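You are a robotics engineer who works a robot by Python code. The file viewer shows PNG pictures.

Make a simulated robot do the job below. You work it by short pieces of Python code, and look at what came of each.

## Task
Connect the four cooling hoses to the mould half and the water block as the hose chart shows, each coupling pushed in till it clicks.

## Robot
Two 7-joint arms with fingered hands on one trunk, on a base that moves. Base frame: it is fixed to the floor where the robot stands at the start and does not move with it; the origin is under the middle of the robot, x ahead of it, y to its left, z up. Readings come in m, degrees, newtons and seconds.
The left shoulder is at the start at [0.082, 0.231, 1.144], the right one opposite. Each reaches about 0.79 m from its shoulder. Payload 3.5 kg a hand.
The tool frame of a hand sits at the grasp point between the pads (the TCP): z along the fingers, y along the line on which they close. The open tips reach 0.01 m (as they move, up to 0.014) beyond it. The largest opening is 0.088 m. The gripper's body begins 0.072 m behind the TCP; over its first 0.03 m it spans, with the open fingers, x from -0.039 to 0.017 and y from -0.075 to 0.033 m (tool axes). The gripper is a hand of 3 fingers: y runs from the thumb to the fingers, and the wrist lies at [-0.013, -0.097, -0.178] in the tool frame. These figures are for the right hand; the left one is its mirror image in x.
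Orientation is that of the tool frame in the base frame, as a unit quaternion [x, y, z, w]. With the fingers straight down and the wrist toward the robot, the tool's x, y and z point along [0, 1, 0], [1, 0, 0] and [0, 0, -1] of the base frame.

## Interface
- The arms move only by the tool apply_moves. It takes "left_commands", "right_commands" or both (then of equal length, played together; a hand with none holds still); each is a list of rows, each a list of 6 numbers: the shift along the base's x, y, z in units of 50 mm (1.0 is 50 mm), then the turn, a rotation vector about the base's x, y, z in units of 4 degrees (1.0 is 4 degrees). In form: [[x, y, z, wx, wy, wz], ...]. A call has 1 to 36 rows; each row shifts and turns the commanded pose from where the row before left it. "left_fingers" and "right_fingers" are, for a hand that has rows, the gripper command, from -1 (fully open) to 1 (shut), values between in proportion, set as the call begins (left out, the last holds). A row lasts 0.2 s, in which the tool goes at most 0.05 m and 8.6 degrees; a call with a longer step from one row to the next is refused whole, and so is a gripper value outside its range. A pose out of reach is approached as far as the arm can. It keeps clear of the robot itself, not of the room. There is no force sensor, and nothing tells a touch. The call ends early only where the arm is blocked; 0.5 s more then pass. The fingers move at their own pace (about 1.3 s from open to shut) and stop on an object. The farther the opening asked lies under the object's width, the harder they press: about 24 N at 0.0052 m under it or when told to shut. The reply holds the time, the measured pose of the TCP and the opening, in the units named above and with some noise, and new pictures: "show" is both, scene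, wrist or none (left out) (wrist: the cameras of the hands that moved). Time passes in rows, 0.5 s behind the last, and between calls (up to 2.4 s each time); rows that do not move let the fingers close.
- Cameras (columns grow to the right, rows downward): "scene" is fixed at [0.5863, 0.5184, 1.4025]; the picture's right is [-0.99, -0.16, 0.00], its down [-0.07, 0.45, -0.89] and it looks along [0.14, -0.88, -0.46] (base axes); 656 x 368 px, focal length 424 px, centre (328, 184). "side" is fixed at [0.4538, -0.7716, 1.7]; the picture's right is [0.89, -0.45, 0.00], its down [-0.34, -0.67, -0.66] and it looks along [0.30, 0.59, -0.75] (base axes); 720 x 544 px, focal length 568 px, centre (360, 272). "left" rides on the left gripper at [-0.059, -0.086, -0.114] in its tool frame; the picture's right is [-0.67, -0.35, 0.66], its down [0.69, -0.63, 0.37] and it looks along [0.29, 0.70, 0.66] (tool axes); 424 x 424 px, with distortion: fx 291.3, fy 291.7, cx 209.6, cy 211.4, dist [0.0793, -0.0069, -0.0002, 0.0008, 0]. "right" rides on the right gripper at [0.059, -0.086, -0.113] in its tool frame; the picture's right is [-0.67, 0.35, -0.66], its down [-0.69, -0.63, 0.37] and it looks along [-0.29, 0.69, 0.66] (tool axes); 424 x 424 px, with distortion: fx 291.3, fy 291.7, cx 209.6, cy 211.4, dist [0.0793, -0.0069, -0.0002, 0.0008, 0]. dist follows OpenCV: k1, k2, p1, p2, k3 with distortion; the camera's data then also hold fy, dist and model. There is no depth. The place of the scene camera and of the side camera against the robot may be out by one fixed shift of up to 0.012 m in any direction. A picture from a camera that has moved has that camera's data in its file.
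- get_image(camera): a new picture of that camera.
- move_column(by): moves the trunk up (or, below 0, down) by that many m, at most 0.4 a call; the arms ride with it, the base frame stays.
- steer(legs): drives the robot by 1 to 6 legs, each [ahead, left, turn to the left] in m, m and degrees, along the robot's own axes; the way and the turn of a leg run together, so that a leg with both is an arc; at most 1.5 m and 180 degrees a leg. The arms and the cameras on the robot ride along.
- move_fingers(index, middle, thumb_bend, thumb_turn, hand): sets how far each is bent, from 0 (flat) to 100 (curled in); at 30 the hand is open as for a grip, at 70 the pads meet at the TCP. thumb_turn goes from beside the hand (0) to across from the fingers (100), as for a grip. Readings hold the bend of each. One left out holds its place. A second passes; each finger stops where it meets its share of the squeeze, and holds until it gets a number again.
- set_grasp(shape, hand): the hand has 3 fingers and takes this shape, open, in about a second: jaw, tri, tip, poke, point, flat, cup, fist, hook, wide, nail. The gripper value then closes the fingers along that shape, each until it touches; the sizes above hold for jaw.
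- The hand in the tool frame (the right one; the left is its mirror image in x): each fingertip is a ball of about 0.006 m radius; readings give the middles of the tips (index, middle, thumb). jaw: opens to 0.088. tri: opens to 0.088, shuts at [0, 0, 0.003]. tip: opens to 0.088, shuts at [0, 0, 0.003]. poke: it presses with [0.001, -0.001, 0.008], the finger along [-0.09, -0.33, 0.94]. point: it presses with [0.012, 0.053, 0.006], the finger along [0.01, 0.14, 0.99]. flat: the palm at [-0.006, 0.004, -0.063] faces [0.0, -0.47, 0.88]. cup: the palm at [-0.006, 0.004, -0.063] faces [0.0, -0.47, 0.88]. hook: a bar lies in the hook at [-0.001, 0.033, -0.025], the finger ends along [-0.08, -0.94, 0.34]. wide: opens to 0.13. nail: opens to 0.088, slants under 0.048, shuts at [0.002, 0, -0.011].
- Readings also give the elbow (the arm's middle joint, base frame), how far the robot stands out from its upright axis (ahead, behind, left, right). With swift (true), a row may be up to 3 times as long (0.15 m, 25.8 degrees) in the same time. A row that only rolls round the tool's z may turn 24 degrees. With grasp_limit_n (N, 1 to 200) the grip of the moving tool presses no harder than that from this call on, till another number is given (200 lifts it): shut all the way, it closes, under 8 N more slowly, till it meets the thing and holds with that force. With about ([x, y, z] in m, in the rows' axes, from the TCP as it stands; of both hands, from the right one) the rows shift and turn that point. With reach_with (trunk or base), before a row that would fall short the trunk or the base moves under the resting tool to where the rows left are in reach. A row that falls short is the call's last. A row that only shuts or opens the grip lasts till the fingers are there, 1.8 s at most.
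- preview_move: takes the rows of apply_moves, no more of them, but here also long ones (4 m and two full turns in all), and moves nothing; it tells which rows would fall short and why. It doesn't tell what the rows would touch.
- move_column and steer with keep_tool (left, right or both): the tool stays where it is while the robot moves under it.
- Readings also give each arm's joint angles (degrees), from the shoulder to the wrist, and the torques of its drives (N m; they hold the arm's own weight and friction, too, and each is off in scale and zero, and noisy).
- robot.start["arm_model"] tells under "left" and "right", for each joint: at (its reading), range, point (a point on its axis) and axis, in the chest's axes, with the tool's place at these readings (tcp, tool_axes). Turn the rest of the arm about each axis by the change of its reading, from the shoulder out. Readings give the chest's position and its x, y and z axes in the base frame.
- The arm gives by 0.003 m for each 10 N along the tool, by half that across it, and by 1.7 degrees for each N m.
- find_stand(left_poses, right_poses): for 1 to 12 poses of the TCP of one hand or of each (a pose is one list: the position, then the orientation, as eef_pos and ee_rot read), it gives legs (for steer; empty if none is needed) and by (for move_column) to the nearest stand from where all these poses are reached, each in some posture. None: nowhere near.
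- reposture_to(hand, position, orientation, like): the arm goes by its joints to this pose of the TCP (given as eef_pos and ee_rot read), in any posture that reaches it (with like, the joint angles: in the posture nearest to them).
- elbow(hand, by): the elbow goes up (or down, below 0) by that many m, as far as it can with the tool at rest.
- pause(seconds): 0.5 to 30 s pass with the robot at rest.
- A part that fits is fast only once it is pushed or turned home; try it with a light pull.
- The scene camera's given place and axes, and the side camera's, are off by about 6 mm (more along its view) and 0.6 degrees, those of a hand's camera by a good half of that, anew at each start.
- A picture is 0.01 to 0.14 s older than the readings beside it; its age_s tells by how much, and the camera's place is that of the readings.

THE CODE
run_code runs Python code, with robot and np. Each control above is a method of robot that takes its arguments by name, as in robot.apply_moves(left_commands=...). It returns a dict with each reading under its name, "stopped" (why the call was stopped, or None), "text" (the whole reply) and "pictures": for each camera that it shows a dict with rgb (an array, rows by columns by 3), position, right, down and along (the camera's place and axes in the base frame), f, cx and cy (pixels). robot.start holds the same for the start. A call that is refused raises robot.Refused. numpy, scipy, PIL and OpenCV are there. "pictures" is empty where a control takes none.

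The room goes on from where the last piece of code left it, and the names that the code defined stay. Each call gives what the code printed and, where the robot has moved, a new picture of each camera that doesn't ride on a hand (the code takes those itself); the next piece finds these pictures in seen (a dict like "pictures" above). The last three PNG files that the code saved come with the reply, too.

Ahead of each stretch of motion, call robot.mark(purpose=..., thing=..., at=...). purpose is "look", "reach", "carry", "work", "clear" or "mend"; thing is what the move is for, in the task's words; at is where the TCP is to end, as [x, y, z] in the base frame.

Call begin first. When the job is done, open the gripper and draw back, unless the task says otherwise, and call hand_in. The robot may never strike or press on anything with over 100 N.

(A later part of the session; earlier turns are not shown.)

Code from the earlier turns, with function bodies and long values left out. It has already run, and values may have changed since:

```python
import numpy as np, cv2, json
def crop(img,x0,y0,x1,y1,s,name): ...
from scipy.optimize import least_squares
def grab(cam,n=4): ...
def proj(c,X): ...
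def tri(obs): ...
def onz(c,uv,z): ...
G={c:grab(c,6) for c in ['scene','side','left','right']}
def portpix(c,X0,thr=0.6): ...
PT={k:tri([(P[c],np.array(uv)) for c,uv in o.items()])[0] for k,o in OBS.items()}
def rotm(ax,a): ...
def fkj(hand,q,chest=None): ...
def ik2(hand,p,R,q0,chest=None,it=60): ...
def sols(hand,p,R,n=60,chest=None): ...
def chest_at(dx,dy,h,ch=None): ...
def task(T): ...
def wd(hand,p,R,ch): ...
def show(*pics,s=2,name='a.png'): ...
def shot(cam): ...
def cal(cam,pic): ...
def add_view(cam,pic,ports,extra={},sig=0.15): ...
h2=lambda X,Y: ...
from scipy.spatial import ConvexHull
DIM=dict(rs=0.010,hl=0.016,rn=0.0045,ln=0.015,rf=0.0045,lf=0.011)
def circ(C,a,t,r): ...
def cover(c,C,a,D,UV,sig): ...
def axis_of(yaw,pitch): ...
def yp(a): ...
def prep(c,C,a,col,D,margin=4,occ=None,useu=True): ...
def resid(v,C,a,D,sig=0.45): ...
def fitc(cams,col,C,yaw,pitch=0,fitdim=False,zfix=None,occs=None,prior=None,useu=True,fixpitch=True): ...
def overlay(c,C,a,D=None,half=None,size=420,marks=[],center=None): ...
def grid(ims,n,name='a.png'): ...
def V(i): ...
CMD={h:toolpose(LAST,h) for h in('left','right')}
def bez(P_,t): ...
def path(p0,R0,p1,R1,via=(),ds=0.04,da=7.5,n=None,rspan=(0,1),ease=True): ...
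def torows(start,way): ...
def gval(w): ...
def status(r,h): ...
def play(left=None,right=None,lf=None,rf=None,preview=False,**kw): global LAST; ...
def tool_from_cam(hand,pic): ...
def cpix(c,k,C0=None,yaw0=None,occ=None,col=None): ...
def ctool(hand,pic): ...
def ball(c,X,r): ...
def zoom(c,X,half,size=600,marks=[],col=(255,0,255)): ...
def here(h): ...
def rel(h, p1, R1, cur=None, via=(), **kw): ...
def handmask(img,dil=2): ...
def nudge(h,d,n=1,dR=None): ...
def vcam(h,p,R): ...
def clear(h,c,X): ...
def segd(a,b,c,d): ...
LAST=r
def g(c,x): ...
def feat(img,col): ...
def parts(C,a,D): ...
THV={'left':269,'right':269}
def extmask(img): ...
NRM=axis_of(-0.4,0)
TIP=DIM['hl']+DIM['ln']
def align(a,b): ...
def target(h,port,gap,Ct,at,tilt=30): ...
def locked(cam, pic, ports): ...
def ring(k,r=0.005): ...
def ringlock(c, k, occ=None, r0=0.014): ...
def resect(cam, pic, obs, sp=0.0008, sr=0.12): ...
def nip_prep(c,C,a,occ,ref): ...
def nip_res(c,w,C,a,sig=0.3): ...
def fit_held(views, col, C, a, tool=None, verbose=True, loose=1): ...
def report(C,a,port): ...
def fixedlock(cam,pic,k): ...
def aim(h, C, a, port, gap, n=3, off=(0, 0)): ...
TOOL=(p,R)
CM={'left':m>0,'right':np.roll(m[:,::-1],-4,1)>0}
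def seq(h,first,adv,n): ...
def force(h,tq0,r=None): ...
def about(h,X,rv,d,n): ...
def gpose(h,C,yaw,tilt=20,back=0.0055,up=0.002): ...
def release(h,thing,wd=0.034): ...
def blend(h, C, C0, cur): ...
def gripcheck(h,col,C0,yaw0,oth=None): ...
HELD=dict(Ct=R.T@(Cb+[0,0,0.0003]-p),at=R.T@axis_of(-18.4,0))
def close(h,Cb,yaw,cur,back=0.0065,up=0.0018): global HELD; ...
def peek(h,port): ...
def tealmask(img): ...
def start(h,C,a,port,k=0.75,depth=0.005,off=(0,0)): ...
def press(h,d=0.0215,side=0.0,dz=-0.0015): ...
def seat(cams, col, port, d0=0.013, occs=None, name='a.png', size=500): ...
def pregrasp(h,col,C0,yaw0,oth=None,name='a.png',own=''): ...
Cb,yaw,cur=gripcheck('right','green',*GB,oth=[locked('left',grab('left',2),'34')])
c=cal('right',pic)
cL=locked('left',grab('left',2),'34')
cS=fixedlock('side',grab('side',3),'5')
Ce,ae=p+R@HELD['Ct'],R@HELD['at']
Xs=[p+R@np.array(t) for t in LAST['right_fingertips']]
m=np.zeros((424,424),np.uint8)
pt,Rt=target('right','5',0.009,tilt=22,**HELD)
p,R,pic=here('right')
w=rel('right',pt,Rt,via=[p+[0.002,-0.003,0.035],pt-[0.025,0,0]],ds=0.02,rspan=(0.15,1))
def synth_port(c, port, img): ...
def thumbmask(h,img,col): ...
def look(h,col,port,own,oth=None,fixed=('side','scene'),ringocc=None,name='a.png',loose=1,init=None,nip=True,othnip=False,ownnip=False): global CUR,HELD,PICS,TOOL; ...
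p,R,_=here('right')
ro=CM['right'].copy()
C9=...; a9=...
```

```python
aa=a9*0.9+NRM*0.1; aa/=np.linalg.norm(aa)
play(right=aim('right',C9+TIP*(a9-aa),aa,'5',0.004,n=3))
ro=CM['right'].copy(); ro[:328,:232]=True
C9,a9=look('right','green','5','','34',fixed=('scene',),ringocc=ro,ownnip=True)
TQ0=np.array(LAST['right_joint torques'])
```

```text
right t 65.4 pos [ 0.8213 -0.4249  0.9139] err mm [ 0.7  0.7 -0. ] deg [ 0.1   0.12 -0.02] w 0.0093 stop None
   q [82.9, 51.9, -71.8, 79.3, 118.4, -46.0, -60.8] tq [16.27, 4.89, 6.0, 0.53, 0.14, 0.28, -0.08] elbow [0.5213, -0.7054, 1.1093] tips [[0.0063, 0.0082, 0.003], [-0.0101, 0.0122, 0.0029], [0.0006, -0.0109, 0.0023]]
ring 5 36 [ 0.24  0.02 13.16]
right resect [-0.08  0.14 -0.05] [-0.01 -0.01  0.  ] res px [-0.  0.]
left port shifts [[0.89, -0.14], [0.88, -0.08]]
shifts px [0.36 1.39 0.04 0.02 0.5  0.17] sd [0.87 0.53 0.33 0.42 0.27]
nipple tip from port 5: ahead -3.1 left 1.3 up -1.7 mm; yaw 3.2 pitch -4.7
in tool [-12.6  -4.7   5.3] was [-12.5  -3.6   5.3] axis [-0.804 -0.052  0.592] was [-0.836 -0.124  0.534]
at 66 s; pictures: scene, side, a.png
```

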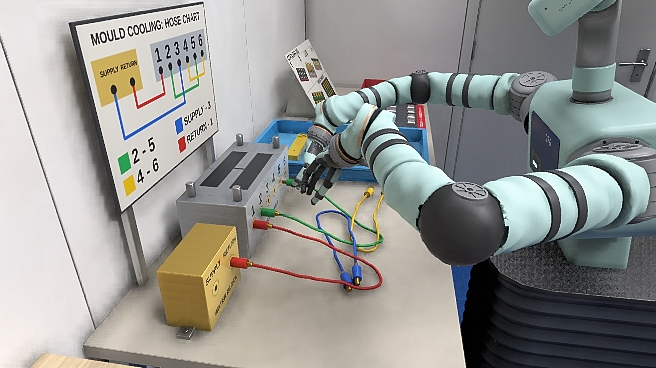

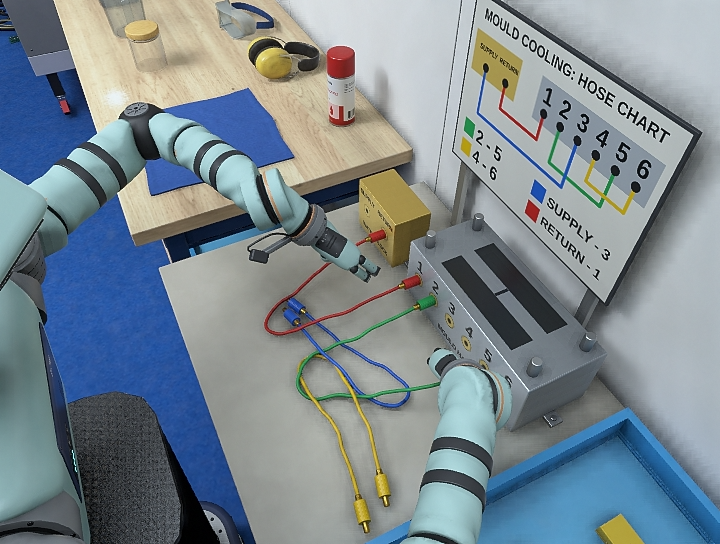

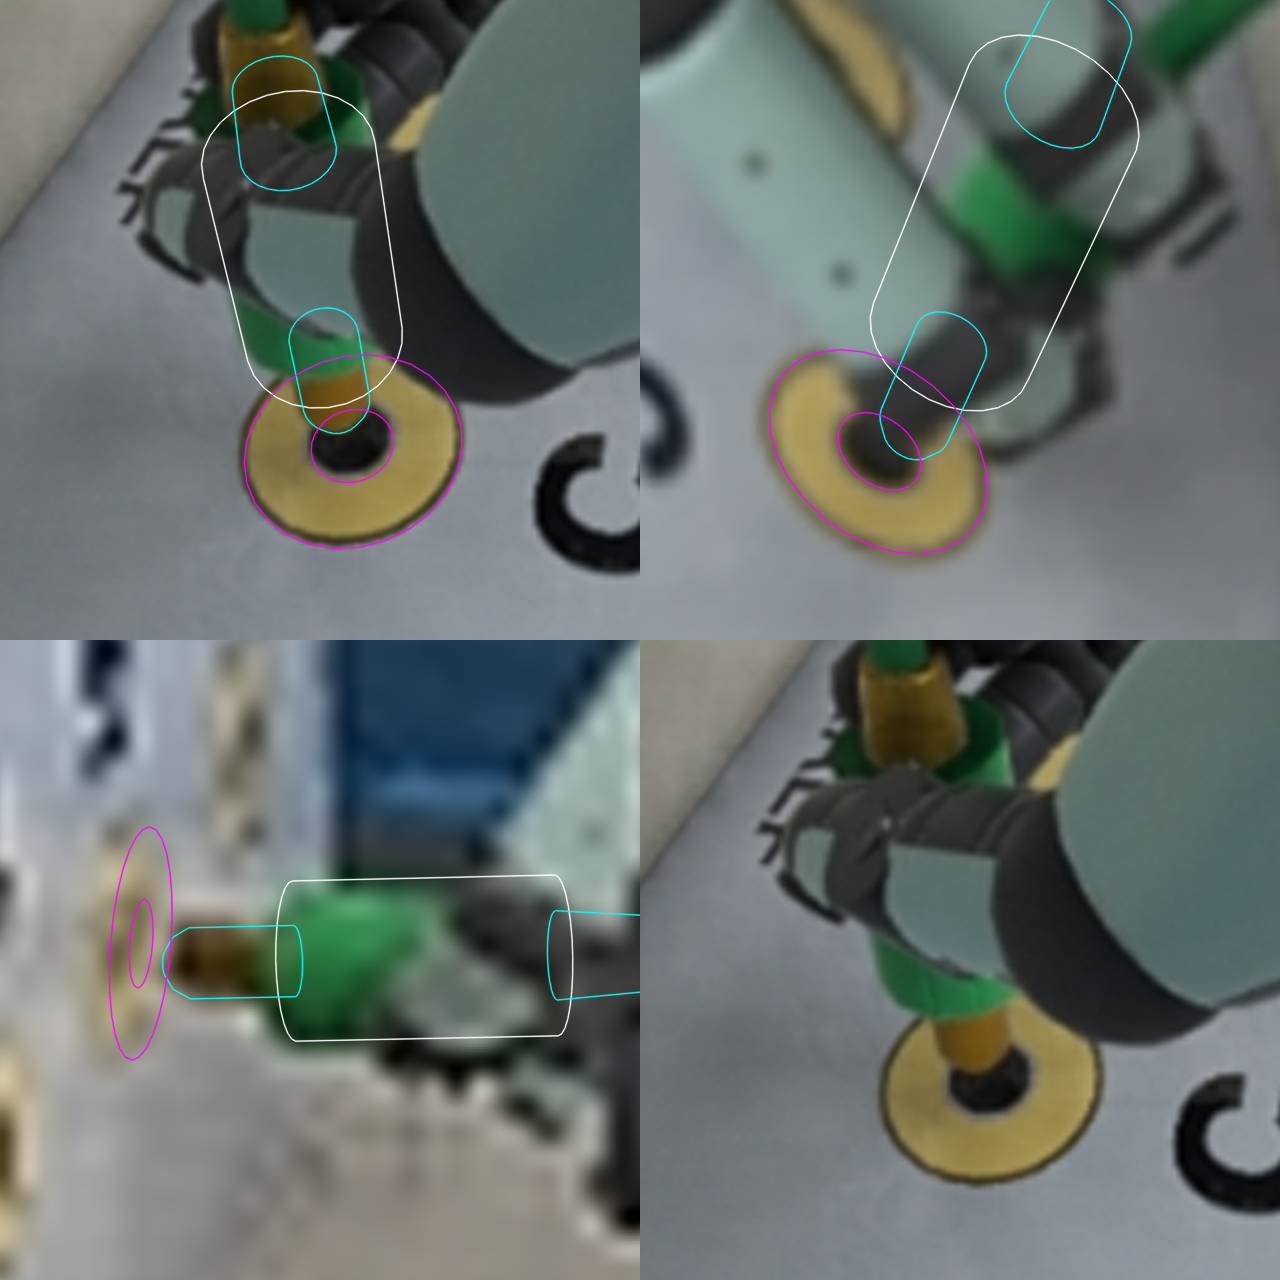

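```python
c=PICS[0]; img=c['rgb']; s_,u_=feat(img,'green'); occ=thumbmask('right',img,'green'); X=C9+0.008*a9
def tint(c,m): o=dict(c); im=c['rgb'].copy(); im[m]=im[m]//2+np.array([110,0,0],np.uint8); o['rgb']=im; return o
grid([zoom(c,X,50,600),zoom(tint(c,occ),X,50,600),zoom(g(c,s_),X,50,600),zoom(g(c,u_),X,50,600)],2); print(proj(c,X))
```

```text
[[212.8925841  297.28019002]]
at 66 s; pictures: a.png
```

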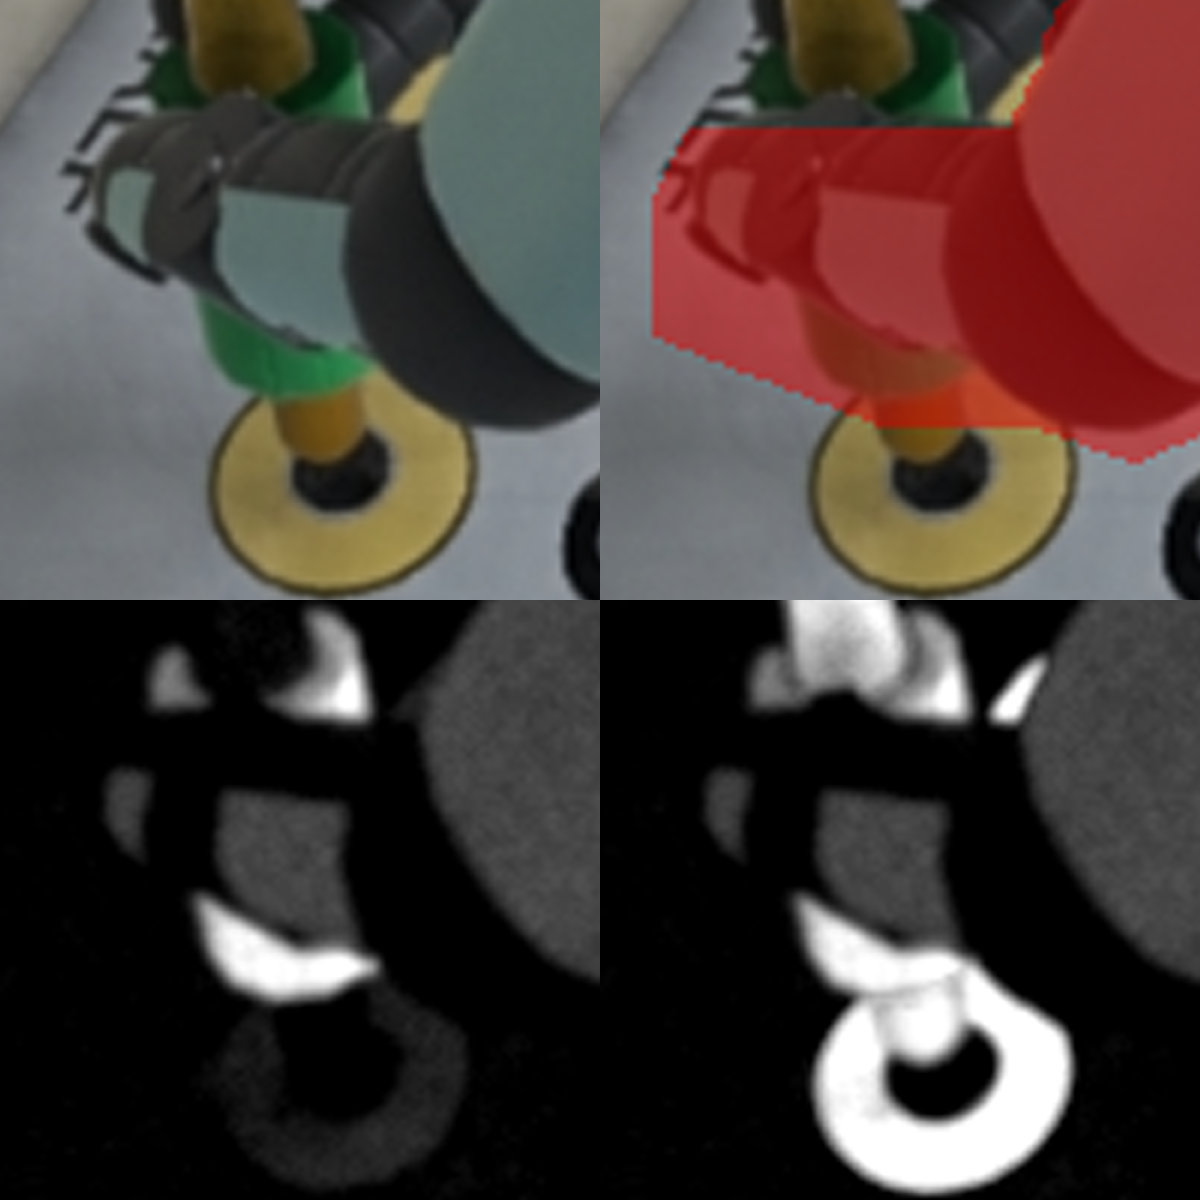

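```python
def ispart(rgb,col):
    R_,G_,B_=[rgb[...,i]+3 for i in range(3)]
    if col=='green': return (G_>1.45*R_)&(G_>1.25*B_)
    if col=='red': return R_>1.9*G_
    if col=='blue': return (B_>1.7*R_)&(B_>1.3*G_)
    return (R_>1.9*B_)&(R_>0.98*G_)&(R_<1.75*G_)
def contour(c,C,a,D=None):
    # outline samples as (part, axial place, radius, angle); the same parameters give the point for any pose
    D=D or DIM; e=D['hl']+D['ln']
    prof=dict(s=[(-D['hl'],D['rs']),(D['hl'],D['rs'])],n=[(D['hl'],D['rn']),(e-0.0028,D['rn']),(e-0.001,D['rn']*0.75),(e,D['rn']*0.35)],f=[(-D['hl'],D['rf']+0.0003),(-D['hl']-D['lf'],D['rf']-0.0004)])
    th=np.linspace(0,2*np.pi,48,endpoint=False); out=[]; hull={}
    for k,pr in prof.items():
        Q=np.array([(t,r*np.cos(x),r*np.sin(x)) for t,r in pr for x in th]); uv=proj(c,local(C,a,Q)); h=ConvexHull(uv); hull[k]=h.equations; vs=h.vertices
        for i,j in zip(vs,np.roll(vs,-1)):
            d=uv[j]-uv[i]; L=np.linalg.norm(d); n=np.array([d[1],-d[0]])/L
            for s in (np.arange(max(1,int(L/1.2)))+.5)/max(1,int(L/1.2)): out.append((k,Q[i]*(1-s)+Q[j]*s,n,min(1,L/1.2)))
    tc=(c['position']-C)@a; res=[]
    inside=lambda k,p,m:(hull[k][:,:2]@p+hull[k][:,2]).max()<m
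    hose=proj(c,C-a*(D['hl']+D['lf']+np.linspace(0.0,0.012,7))[:,None]); rad=0.004*c['f']/np.linalg.norm(C-c['position'])
    for k,q,n,w in out:
        p=proj(c,local(C,a,q[None]))[0]
        if k=='n' and tc<D['hl'] and inside('s',p,1.5): continue
        if k=='s' and (inside('f',p,1.5) if tc<-D['hl'] else inside('n',p,1.5) if tc>D['hl'] else False): continue
        if k=='f' and tc>-D['hl'] and inside('s',p,1.5): continue
        if k in'fs' and np.linalg.norm(hose-p,axis=1).min()<rad and q[0]<-D['hl']-0.9*D['lf']: continue
        res.append((k,q,n,w,p))
    return res
def local(C,a,Q):
    e1=np.cross(a,[0.13,0.21,1.]); e1/=np.linalg.norm(e1); e2=np.cross(a,e1); return C+Q[:,:1]*a+Q[:,1:2]*e1+Q[:,2:]*e2
def edges(c,C,a,col,rng_,occ=None):
    img=c['rgb'].astype(np.float32); ts=np.arange(-rng_-2,rng_+2.01,0.25); E=[]
    for k,q,n,w,p in contour(c,C,a):
        if p.min()<6 or p[0]>img.shape[1]-7 or p[1]>img.shape[0]-7: continue
        if occ is not None and occ[int(round(p[1])),int(round(p[0]))]: continue
        tg=np.array([-n[1],n[0]]); pr=np.mean([cv2.remap(img,*(p+s*tg+ts[:,None]*n).astype(np.float32).T[:,None,:],cv2.INTER_CUBIC)[0] for s in(-0.5,0.5)],0)
        gr=np.linalg.norm(pr[4:]-pr[:-4],axis=1); tt=ts[2:-2]; pc=col if k=='s' else 'brass'; isp=ispart(pr,pc); best=None
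        for i in range(5,len(tt)-5):
            if gr[i]>=gr[i-1] and gr[i]>gr[i+1] and gr[i]>9 and isp[i+2-7:i+2-4].all():
                if k=='s' and col!='yellow' and isp[min(i+2+6,len(isp)-1)]: continue
                sc_=gr[i]*np.exp(-0.5*(tt[i]/rng_)**2)
                if best is None or sc_>best[0]: best=(sc_,i)
        if best:
            i=best[1]; ww=np.clip(gr[i-3:i+4]-0.6*gr[i],0,None); E.append((q,n,p+n*(ww*tt[i-3:i+4]).sum()/ww.sum(),np.sqrt(w)))
    return dict(Q=np.array([e[0] for e in E]).reshape(-1,3),N=np.array([e[1] for e in E]).reshape(-1,2),U=np.array([e[2] for e in E]).reshape(-1,2),W=np.array([e[3] for e in E]))
def fit_held(views,col,C,a,tool=None,verbose=True,loose=1,inport=None):
    global EDG
    x=np.r_[C*1e3,yp(a),np.zeros(2*len(views))]; x00=x.copy()
    def cams(x): return [dict(v['c'],cx=v['c']['cx']+x[5+2*i],cy=v['c']['cy']+x[6+2*i]) for i,v in enumerate(views)]
    for sig,rg in((1.0,4),(0.7,3),(0.45,2),(0.45,1.5)):
        C,a=x[:3]/1e3,axis_of(*x[3:5]); cc=cams(x)
        W=[prep(c,C,a,col,DIM,occ=v.get('occ'),useu=v.get('brass',False),margin=3) if v.get('w',1)>0 and not v.get('edge') else None for c,v in zip(cc,views)]
        N=[nip_prep(c,C,a,v.get('nocc'),v.get('ref')) if v.get('nip') else None for c,v in zip(cc,views)]
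        EDG=[edges(c,C,a,col,rg*v.get('rs',1),v.get('occ')) if v.get('edge') else None for c,v in zip(cc,views)]
        def f(x):
            C,a=x[:3]/1e3,axis_of(*x[3:5]); r=[]
            for i,(c,w,n,e,v) in enumerate(zip(cams(x),W,N,EDG,views)):
                if w is not None: w['c']=c; r.append(resid(w,C,a,DIM,sig)*v.get('w',1))
                if e is not None and len(e['Q']): r.append(((proj(c,local(C,a,e['Q']))-e['U'])*e['N']).sum(1)*e['W']*0.6*v.get('w',1))
                r.append(x[5+2*i:7+2*i]/v['shift']*0.3)
                if n is not None and len(n['UV'])>8: r.append(nip_res(c,n,C,a,sig*0.7)*v['nip'])
            r.append((x[:5]-x00[:5])/np.array([4,4,4,8,8])*0.3/loose)
            if tool is not None:
                p,R=tool; r.append([(((C-p)@R[:,1])*1e3+1.5)/2*0.3,np.degrees(a@R[:,1])/8*0.3])
            if inport is not None: r.append(np.cross(PT[inport]+NRM*0.002-C,a)*1e3/0.5*0.3)
            return np.concatenate(r)
        def jac(x):
            f0=f(x); return np.stack([(f(x+0.02*e)-f0)/0.02 for e in np.eye(len(x))],1)
        s=least_squares(f,x,jac,loss='soft_l1',f_scale=0.3,max_nfev=20); x=s.x
    if verbose: print('shifts px',x[5:].round(2),'sd',(0.3*np.sqrt(np.diag(np.linalg.inv(s.jac.T@s.jac)))[:5]).round(2),'edges',[len(e['Q']) for e in EDG if e])
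    return x[:3]/1e3,axis_of(*x[3:5]),cams(x)
def look(h,col,port,own,oth=None,fixed=('side','scene'),ringocc=None,name='a.png',loose=1,init=None,nip=True,inport=False,fw=1.0):
    global TOOL,HELD,CUR,PICS
    p,R,pic=here(h); c=cal(h,pic); obs={k:portpix(c,PT[k]) for k in own}
    if ringocc is not None: obs[port]=ringlock(c,port,ringocc,0.01317)
    cO=resect(h,pic,obs) if obs else c
    views=[dict(c=cO,edge=True,shift=0.3 if obs else 1.5,w=1)]
    o='right' if h=='left' else 'left'
    if oth: cR=locked(o,grab(o,3),oth); views.append(dict(c=cR,edge=True,shift=0.2,w=1,rs=0.6))
    for cam in fixed:
        cF=fixedlock(cam,grab(cam,4),port); views.append(dict(c=cF,occ=extmask(cF['rgb']),shift=0.15,nip=1 if nip else 0,ref=G[cam]['rgb'],w=fw))
    C0,a0=init or (p+R@HELD['Ct'],R@HELD['at'])
    C,a,cc=fit_held(views,col,C0,a0,tool=(p,R),loose=loose,inport=port if inport else None); report(C,a,port); print('in tool',(R.T@(C-p)*1e3).round(1),'was',(HELD['Ct']*1e3).round(1),'axis',(R.T@a).round(3),'was',HELD['at'].round(3))
    TOOL=(p,R); HELD=dict(Ct=R.T@(C-p),at=R.T@a); CUR=(C,a); PICS=cc; ims=[]
    for x,e in zip(cc,EDG):
        half=0.038*x['f']/np.linalg.norm(C-x['position']); X=C+0.006*a
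        im=overlay(x,C,a,size=640,marks=[ring(port),ring(port,0.01317)],center=X,half=half)
        if e:
            for u in (e['U']-proj(x,X)[0])*320/half+320: cv2.circle(im,(int(round(u[0])),int(round(u[1]))),2,(255,60,0),-1)
        ims.append(im)
    if len(ims)==3: ims.append(zoom(cc[0],C+0.006*a,0.038*cc[0]['f']/np.linalg.norm(C-cc[0]['position']),640))
    grid(ims,2,name); return C,a
p,R,_=here('right')
C9,a9=look('right','green','5','','34',fixed=('scene',),ringocc=ro,init=(p+R@np.array([-0.0115,-0.003,0.0053]),R@np.array([-0.84,-0.124,0.528])))
```

```text
ring 5 37 [ 0.24  0.08 13.16]
right resect [-0.13  0.13 -0.04] [-0.01 -0.01  0.  ] res px [-0.  0.]
left port shifts [[0.89, -0.14], [0.89, -0.08]]
shifts px [0.15 0.07 0.06 0.03 0.02 0.3 ] sd [0.27 0.23 0.2  0.28 0.22] edges [130, 8]
nipple tip from port 5: ahead -4.4 left -0.7 up -0.9 mm; yaw -6.9 pitch 0.7
in tool [-10.9  -1.4   6.7] was [-12.6  -4.7   5.3] axis [-0.836 -0.227  0.5  ] was [-0.804 -0.052  0.592]
at 66 s; pictures: a.png
```

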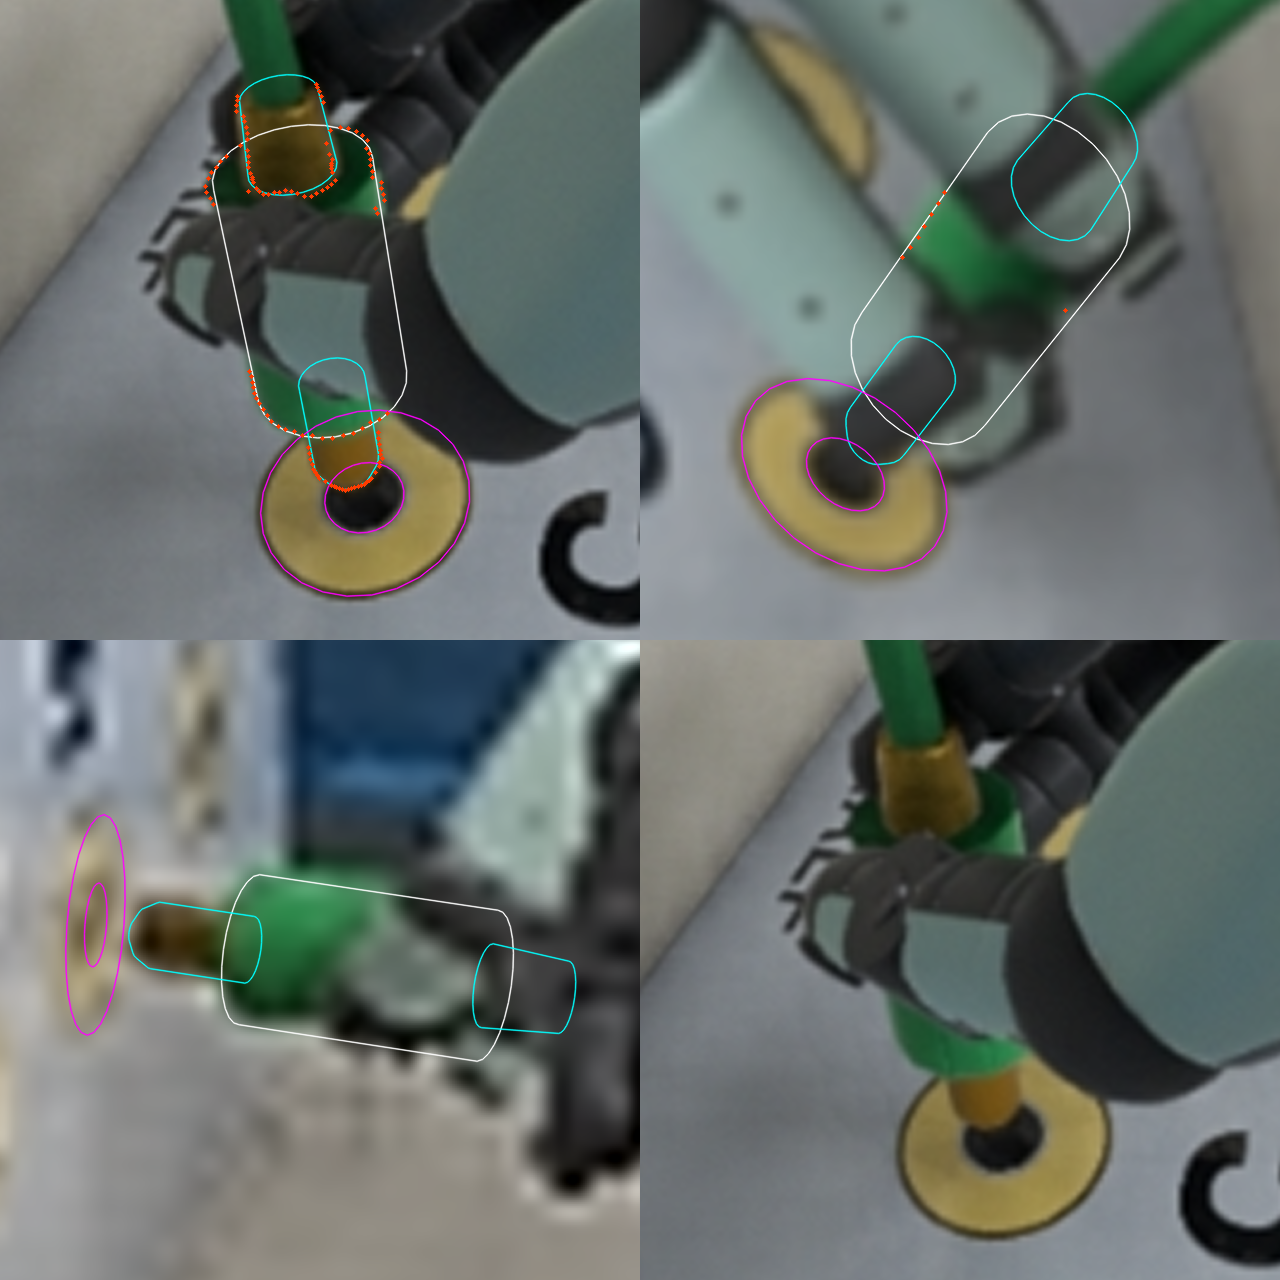

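```python
robot.mark(purpose='work',thing='green hose coupling into port 5',at=[0.841,-0.428,0.916])
start('right',C9,a9,'5',k=0.85,depth=0.006)
C9,a9=look('right','green','5','','34',fixed=('scene',),nip=False,inport=True,ringocc=np.arange(424)[:,None]+np.zeros((1,424))<319)
```

```text
right t 67.0 pos [ 0.83   -0.4288  0.9164] err mm [-0.8  0.5  1.1] deg [-0.06  0.19 -0.08] w 0.0084 stop None
   q [81.6, 48.9, -67.1, 71.5, 127.6, -55.3, -71.4] tq [18.25, 5.92, 6.27, -0.44, -0.16, 0.49, -0.2] elbow [0.5264, -0.6967, 1.096] tips [[0.0044, 0.008, 0.0033], [-0.0094, 0.0119, 0.0044], [0.0006, -0.0109, 0.0023]]
force by hand [ 2.5 -1.   0.8] res [-1.28  0.12  0.27  0.02 -0.02  0.04  0.03]
ring 5 27 [-1.21  0.13 13.15]
right resect [ 0.28 -0.66  0.21] [ 0.05  0.02 -0.01] res px [ 0.01 -0.02]
left port shifts [[-0.45, -1.43], [-0.47, -1.39]]
shifts px [ 0.12  0.05  0.5   0.05 -0.01 -0.04] sd [0.25 0.24 0.21 0.38 0.25] edges [120, 29]
nipple tip from port 5: ahead 4.2 left -0.4 up -0.1 mm; yaw 0.1 pitch -3.3
in tool [-10.1  -1.    5.9] was [-10.9  -1.4   6.7] axis [-0.805 -0.207  0.556] was [-0.836 -0.227  0.5  ]
at 67 s; pictures: scene, side, a.png
```

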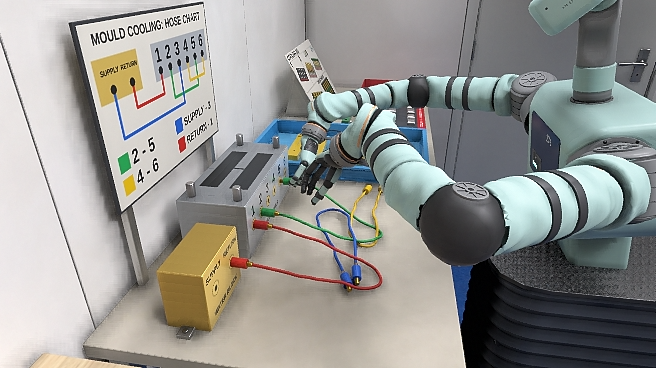

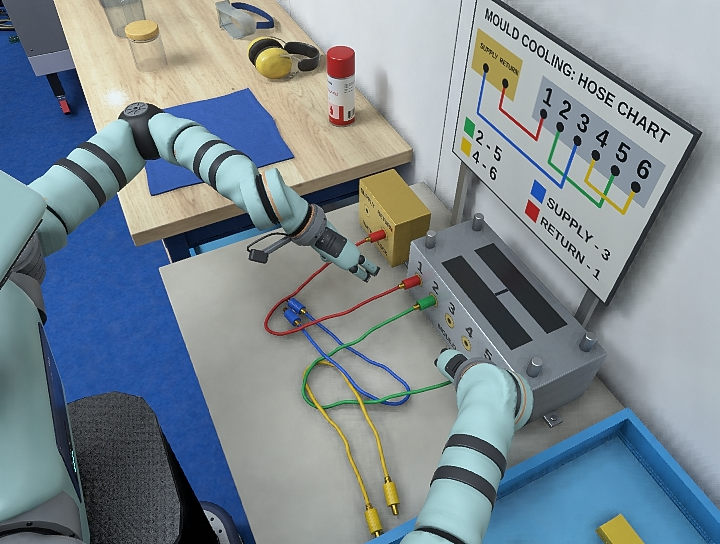

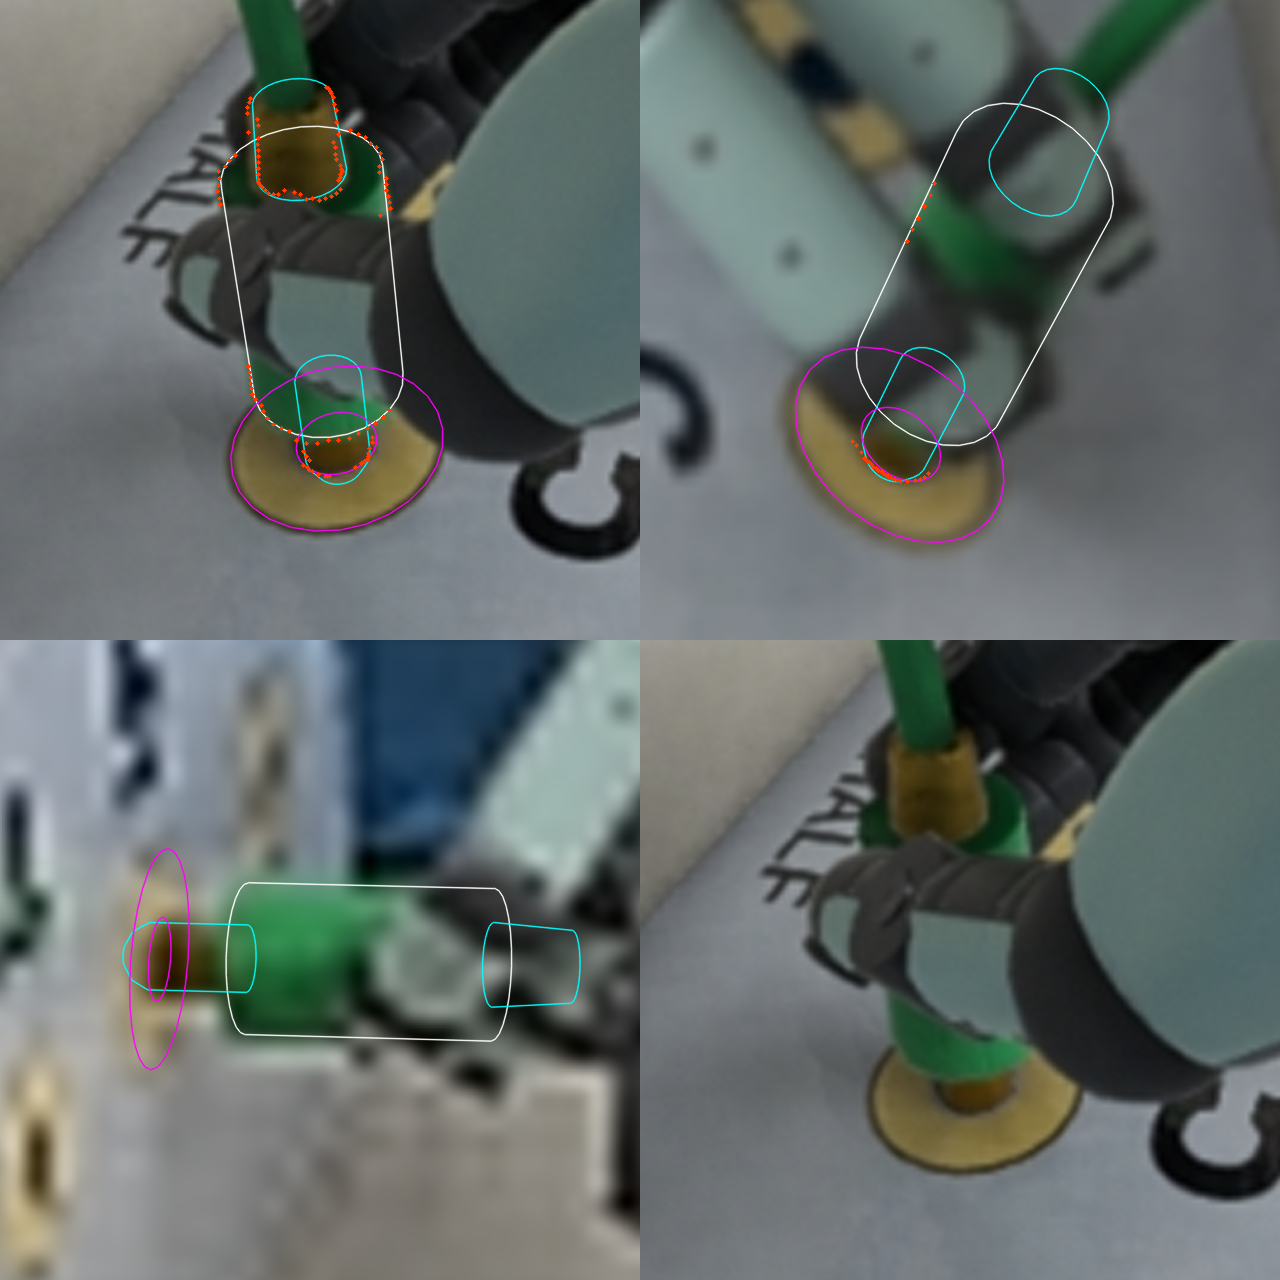

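```python
w=nudge('right',NRM*0.004+[0,-0.0003,-0.0014],2); p_,R_=w[-1]
w+=[(p_+(NRM*0.0145+[0,-0.0008,-0.002])*(i+1)/5,R_) for i in range(5)]
play(right=w); force('right',TQ0)
C9,a9=look('right','green','5','','34',fixed=('scene',),nip=False,inport=True,init=(PT['5']-NRM*0.016,NRM),ringocc=np.arange(424)[:,None]+np.zeros((1,424))<312)
```

```text
right t 68.8 pos [ 0.8414 -0.4289  0.9144] err mm [-7.9  1.7  2.5] deg [-0.01  0.2   0.17] w 0.0058 stop None
   q [81.7, 45.3, -65.7, 64.3, 129.8, -58.5, -74.9] tq [20.1, 8.89, 7.29, -5.03, -1.77, 2.09, -0.67] elbow [0.5309, -0.6807, 1.0934] tips [[0.0077, 0.0084, 0.0041], [-0.0109, 0.0111, 0.0035], [0.0028, -0.01, 0.002]]
force by hand [19.6 -1.9 -1.4] res [-1.59  0.38  0.33  0.29 -0.08  0.03 -0.01]
ring 5 15 [ 0.58 -0.47 13.17]
right resect [ 0.17  0.36 -0.11] [-0.02  0.01 -0.  ] res px [0.01 0.01]
left port shifts [[0.84, -0.06], [0.86, -0.24]]
shifts px [ 0.07  0.06  0.11  0.04  0.01 -0.03] sd [0.29 0.26 0.19 0.57 0.39] edges [96, 12]
nipple tip from port 5: ahead 14.8 left -0.8 up 0.3 mm; yaw -1.5 pitch 0.4
in tool [-9.7 -1.7  4.9] was [-10.1  -1.    5.9] axis [-0.833 -0.24   0.498] was [-0.805 -0.207  0.556]
at 69 s; pictures: scene, side, a.png
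```

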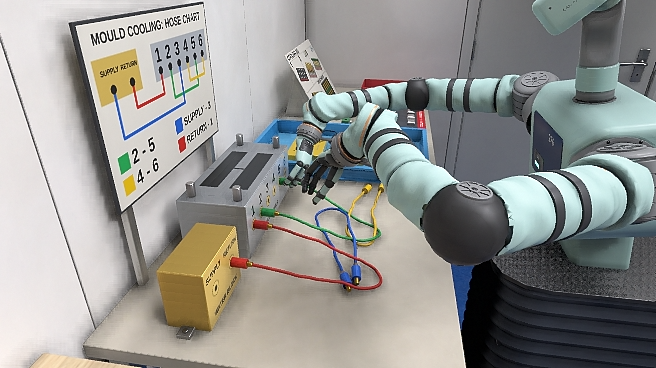

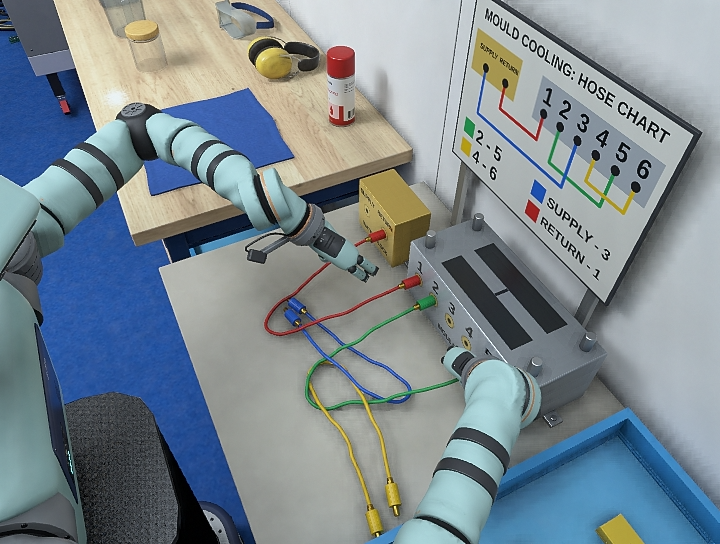

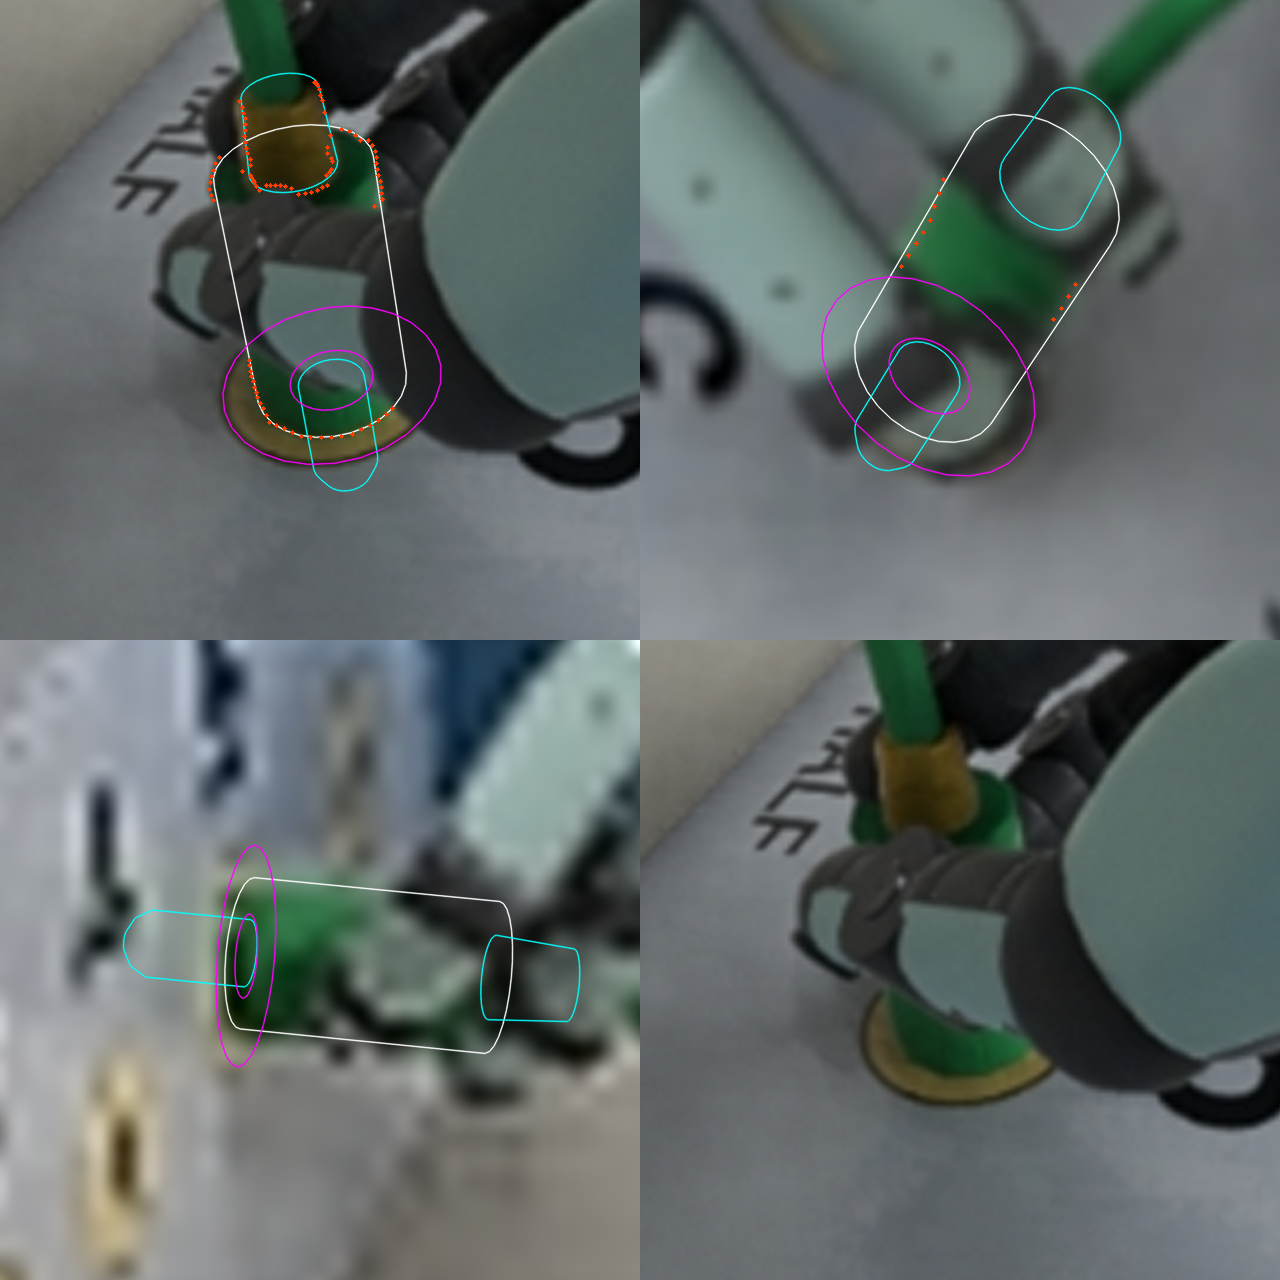

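```python
import inspect
robot.mark(purpose='work',thing='green hose coupling in port 5: light pull check',at=[float(v) for v in CMD['right'][0]-NRM*0.011])
play(right=nudge('right',-NRM*0.011+[0,0.0008,0.0015],3)); force('right',TQ0)
occ=np.zeros((424,424),bool); occ[:312]=True
C,a=look('right','green','5','','34',fixed=('scene',),nip=False,inport=True,init=CUR,ringocc=occ)
```

```text
right t 69.7 pos [ 0.84   -0.4293  0.9139] err mm [1.7 0.4 0.5] deg [-0.02 -0.14 -0.09] w 0.0058 stop None
   q [81.4, 47.3, -66.0, 68.4, 127.9, -56.5, -72.8] tq [13.85, 5.28, 3.18, 1.42, 0.24, -0.52, 0.15] elbow [0.5308, -0.6878, 1.0936] tips [[0.0062, 0.0072, 0.003], [-0.0118, 0.0107, 0.0039], [0.0009, -0.0111, 0.0021]]
force by hand [-4.8 -1.2 -3.6] res [-0.66 -1.01  0.64 -0.25 -0.   -0.13 -0.06]
ring 5 17 [-1.03 -0.28 13.17]
right resect [ 0.53 -0.51  0.14] [ 0.03  0.03 -0.01] res px [ 0.02 -0.02]
left port shifts [[0.31, -1.21], [0.19, -1.37]]
shifts px [ 0.09  0.04  0.15  0.06  0.01 -0.03] sd [0.29 0.26 0.19 0.54 0.36] edges [83, 13]
nipple tip from port 5: ahead 14.7 left -0.7 up 0.2 mm; yaw -1.0 pitch 0.1
in tool [-11.4  -0.9   5.3] was [-9.7 -1.7  4.9] axis [-0.833 -0.223  0.507] was [-0.833 -0.24   0.498]
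at 70 s; pictures: scene, side, a.png
```

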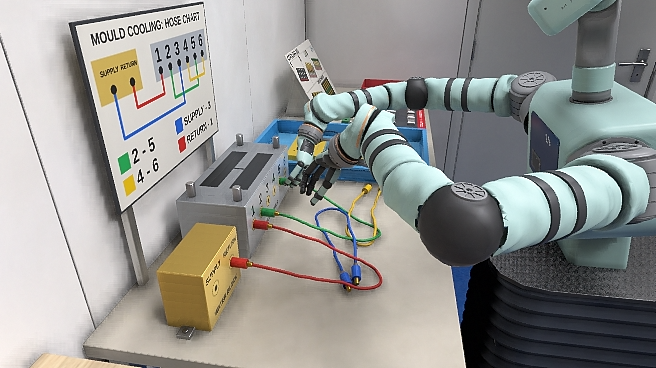

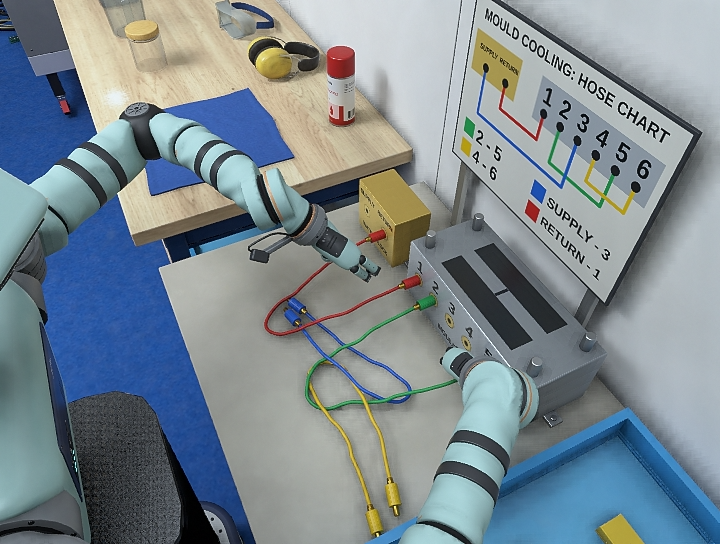

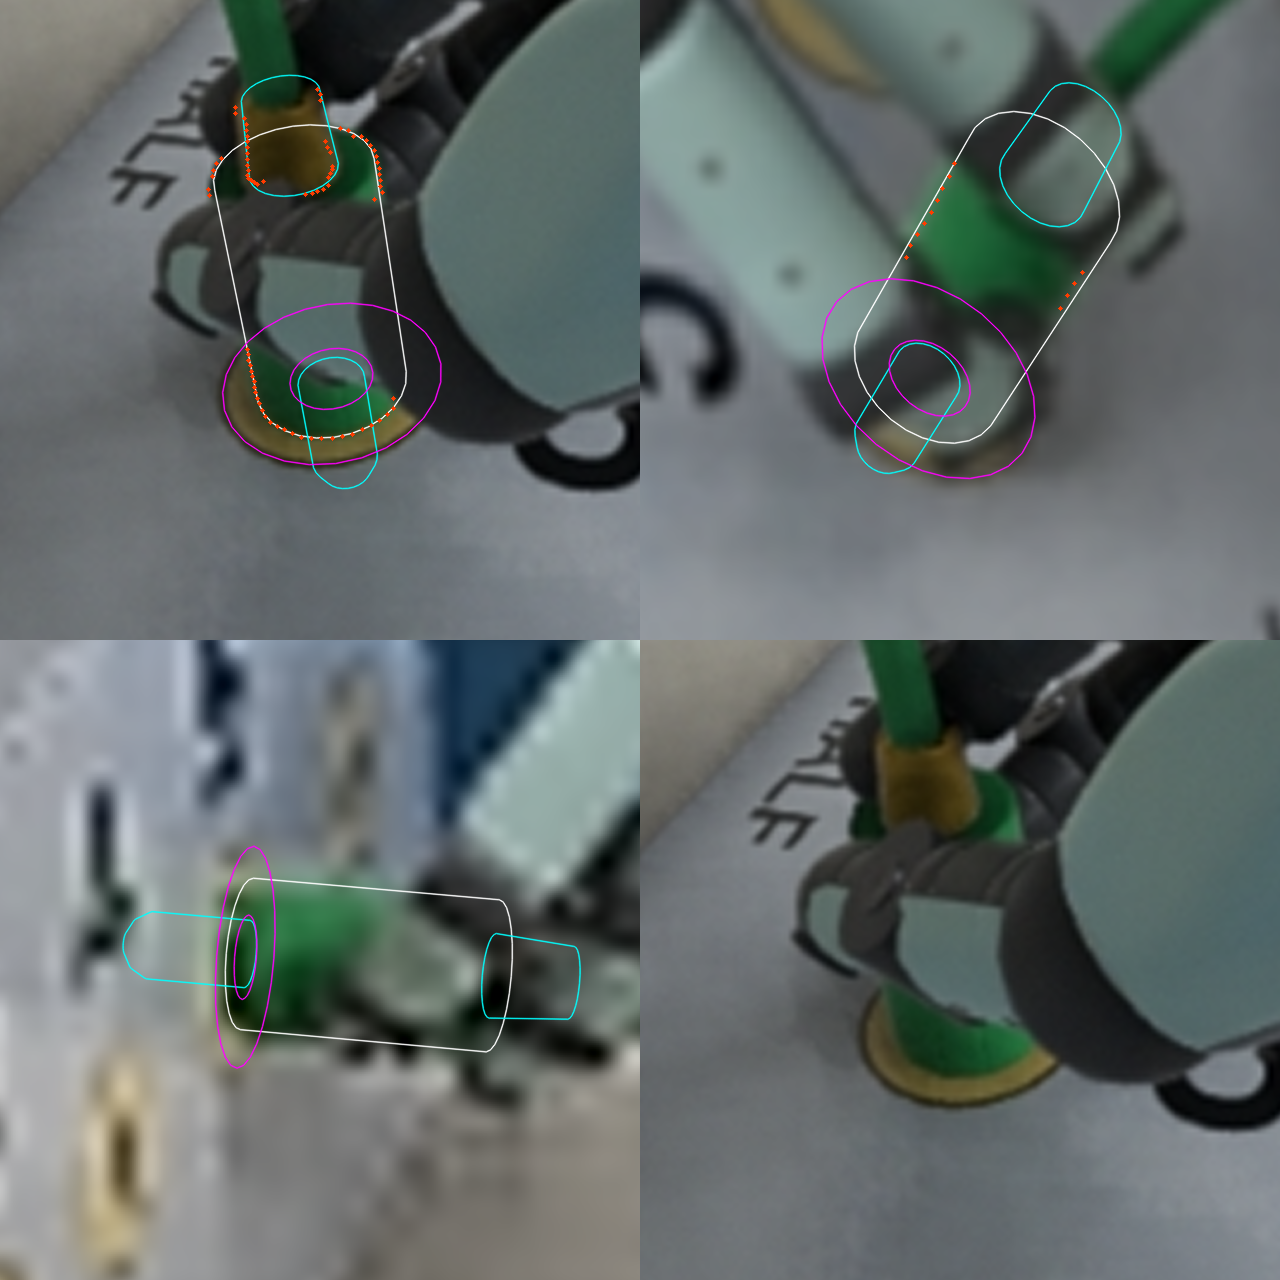

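```python
release('right','green hose coupling in port 5',0.034)
sd=cal('side',grab('side',4)); sc=cal('scene',grab('scene',4))
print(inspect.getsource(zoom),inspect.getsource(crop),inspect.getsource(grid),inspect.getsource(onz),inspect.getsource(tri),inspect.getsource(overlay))
def big(c,box,s):
    x0,y0,x1,y1=box; return cv2.resize(c['rgb'][y0:y1,x0:x1],None,fx=s,fy=s,interpolation=cv2.INTER_CUBIC)
from PIL import Image
Image.fromarray(big(sd,(240,220,480,544),4)).save('a.png'); Image.fromarray(big(sc,(220,160,420,310),6)).save('b.png')
```

```text
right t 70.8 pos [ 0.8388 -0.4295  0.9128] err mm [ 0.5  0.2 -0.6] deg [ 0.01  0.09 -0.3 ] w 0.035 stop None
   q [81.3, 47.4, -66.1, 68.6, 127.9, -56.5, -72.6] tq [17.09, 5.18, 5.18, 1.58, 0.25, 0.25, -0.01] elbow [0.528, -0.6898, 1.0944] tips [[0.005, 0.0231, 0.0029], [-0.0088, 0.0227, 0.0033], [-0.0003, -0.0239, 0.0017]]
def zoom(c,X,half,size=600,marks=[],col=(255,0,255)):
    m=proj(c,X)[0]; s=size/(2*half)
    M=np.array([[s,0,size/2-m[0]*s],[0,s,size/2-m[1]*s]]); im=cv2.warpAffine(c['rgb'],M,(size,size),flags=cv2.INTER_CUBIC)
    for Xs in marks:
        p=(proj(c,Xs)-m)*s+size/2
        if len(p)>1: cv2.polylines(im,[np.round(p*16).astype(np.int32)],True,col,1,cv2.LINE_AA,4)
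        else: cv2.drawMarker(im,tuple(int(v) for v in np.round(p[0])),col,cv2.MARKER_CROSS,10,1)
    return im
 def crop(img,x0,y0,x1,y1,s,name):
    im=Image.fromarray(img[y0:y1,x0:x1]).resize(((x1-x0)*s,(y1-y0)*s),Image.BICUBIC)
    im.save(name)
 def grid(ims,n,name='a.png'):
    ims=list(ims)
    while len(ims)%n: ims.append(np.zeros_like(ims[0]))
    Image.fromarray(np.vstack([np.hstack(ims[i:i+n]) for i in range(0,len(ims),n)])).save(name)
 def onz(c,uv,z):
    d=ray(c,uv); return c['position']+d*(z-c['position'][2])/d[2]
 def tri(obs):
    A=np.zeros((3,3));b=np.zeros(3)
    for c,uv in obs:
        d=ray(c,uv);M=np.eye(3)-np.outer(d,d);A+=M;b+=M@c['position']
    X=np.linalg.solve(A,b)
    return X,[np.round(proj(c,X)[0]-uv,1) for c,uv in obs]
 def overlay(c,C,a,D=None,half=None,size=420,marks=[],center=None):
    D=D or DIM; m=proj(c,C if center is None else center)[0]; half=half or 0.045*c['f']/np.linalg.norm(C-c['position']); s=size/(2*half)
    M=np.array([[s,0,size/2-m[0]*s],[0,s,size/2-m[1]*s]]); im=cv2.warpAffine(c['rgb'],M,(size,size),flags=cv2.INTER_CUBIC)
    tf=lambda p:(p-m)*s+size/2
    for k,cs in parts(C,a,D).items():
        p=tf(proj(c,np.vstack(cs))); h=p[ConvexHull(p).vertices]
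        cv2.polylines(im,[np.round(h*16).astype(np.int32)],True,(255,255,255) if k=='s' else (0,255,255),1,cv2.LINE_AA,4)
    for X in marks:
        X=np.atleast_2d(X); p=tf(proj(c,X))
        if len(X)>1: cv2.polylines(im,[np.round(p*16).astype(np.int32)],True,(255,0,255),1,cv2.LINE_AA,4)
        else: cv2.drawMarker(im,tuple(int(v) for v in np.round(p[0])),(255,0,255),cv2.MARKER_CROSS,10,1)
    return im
at 71 s; pictures: scene, side, a.png, b.png
```

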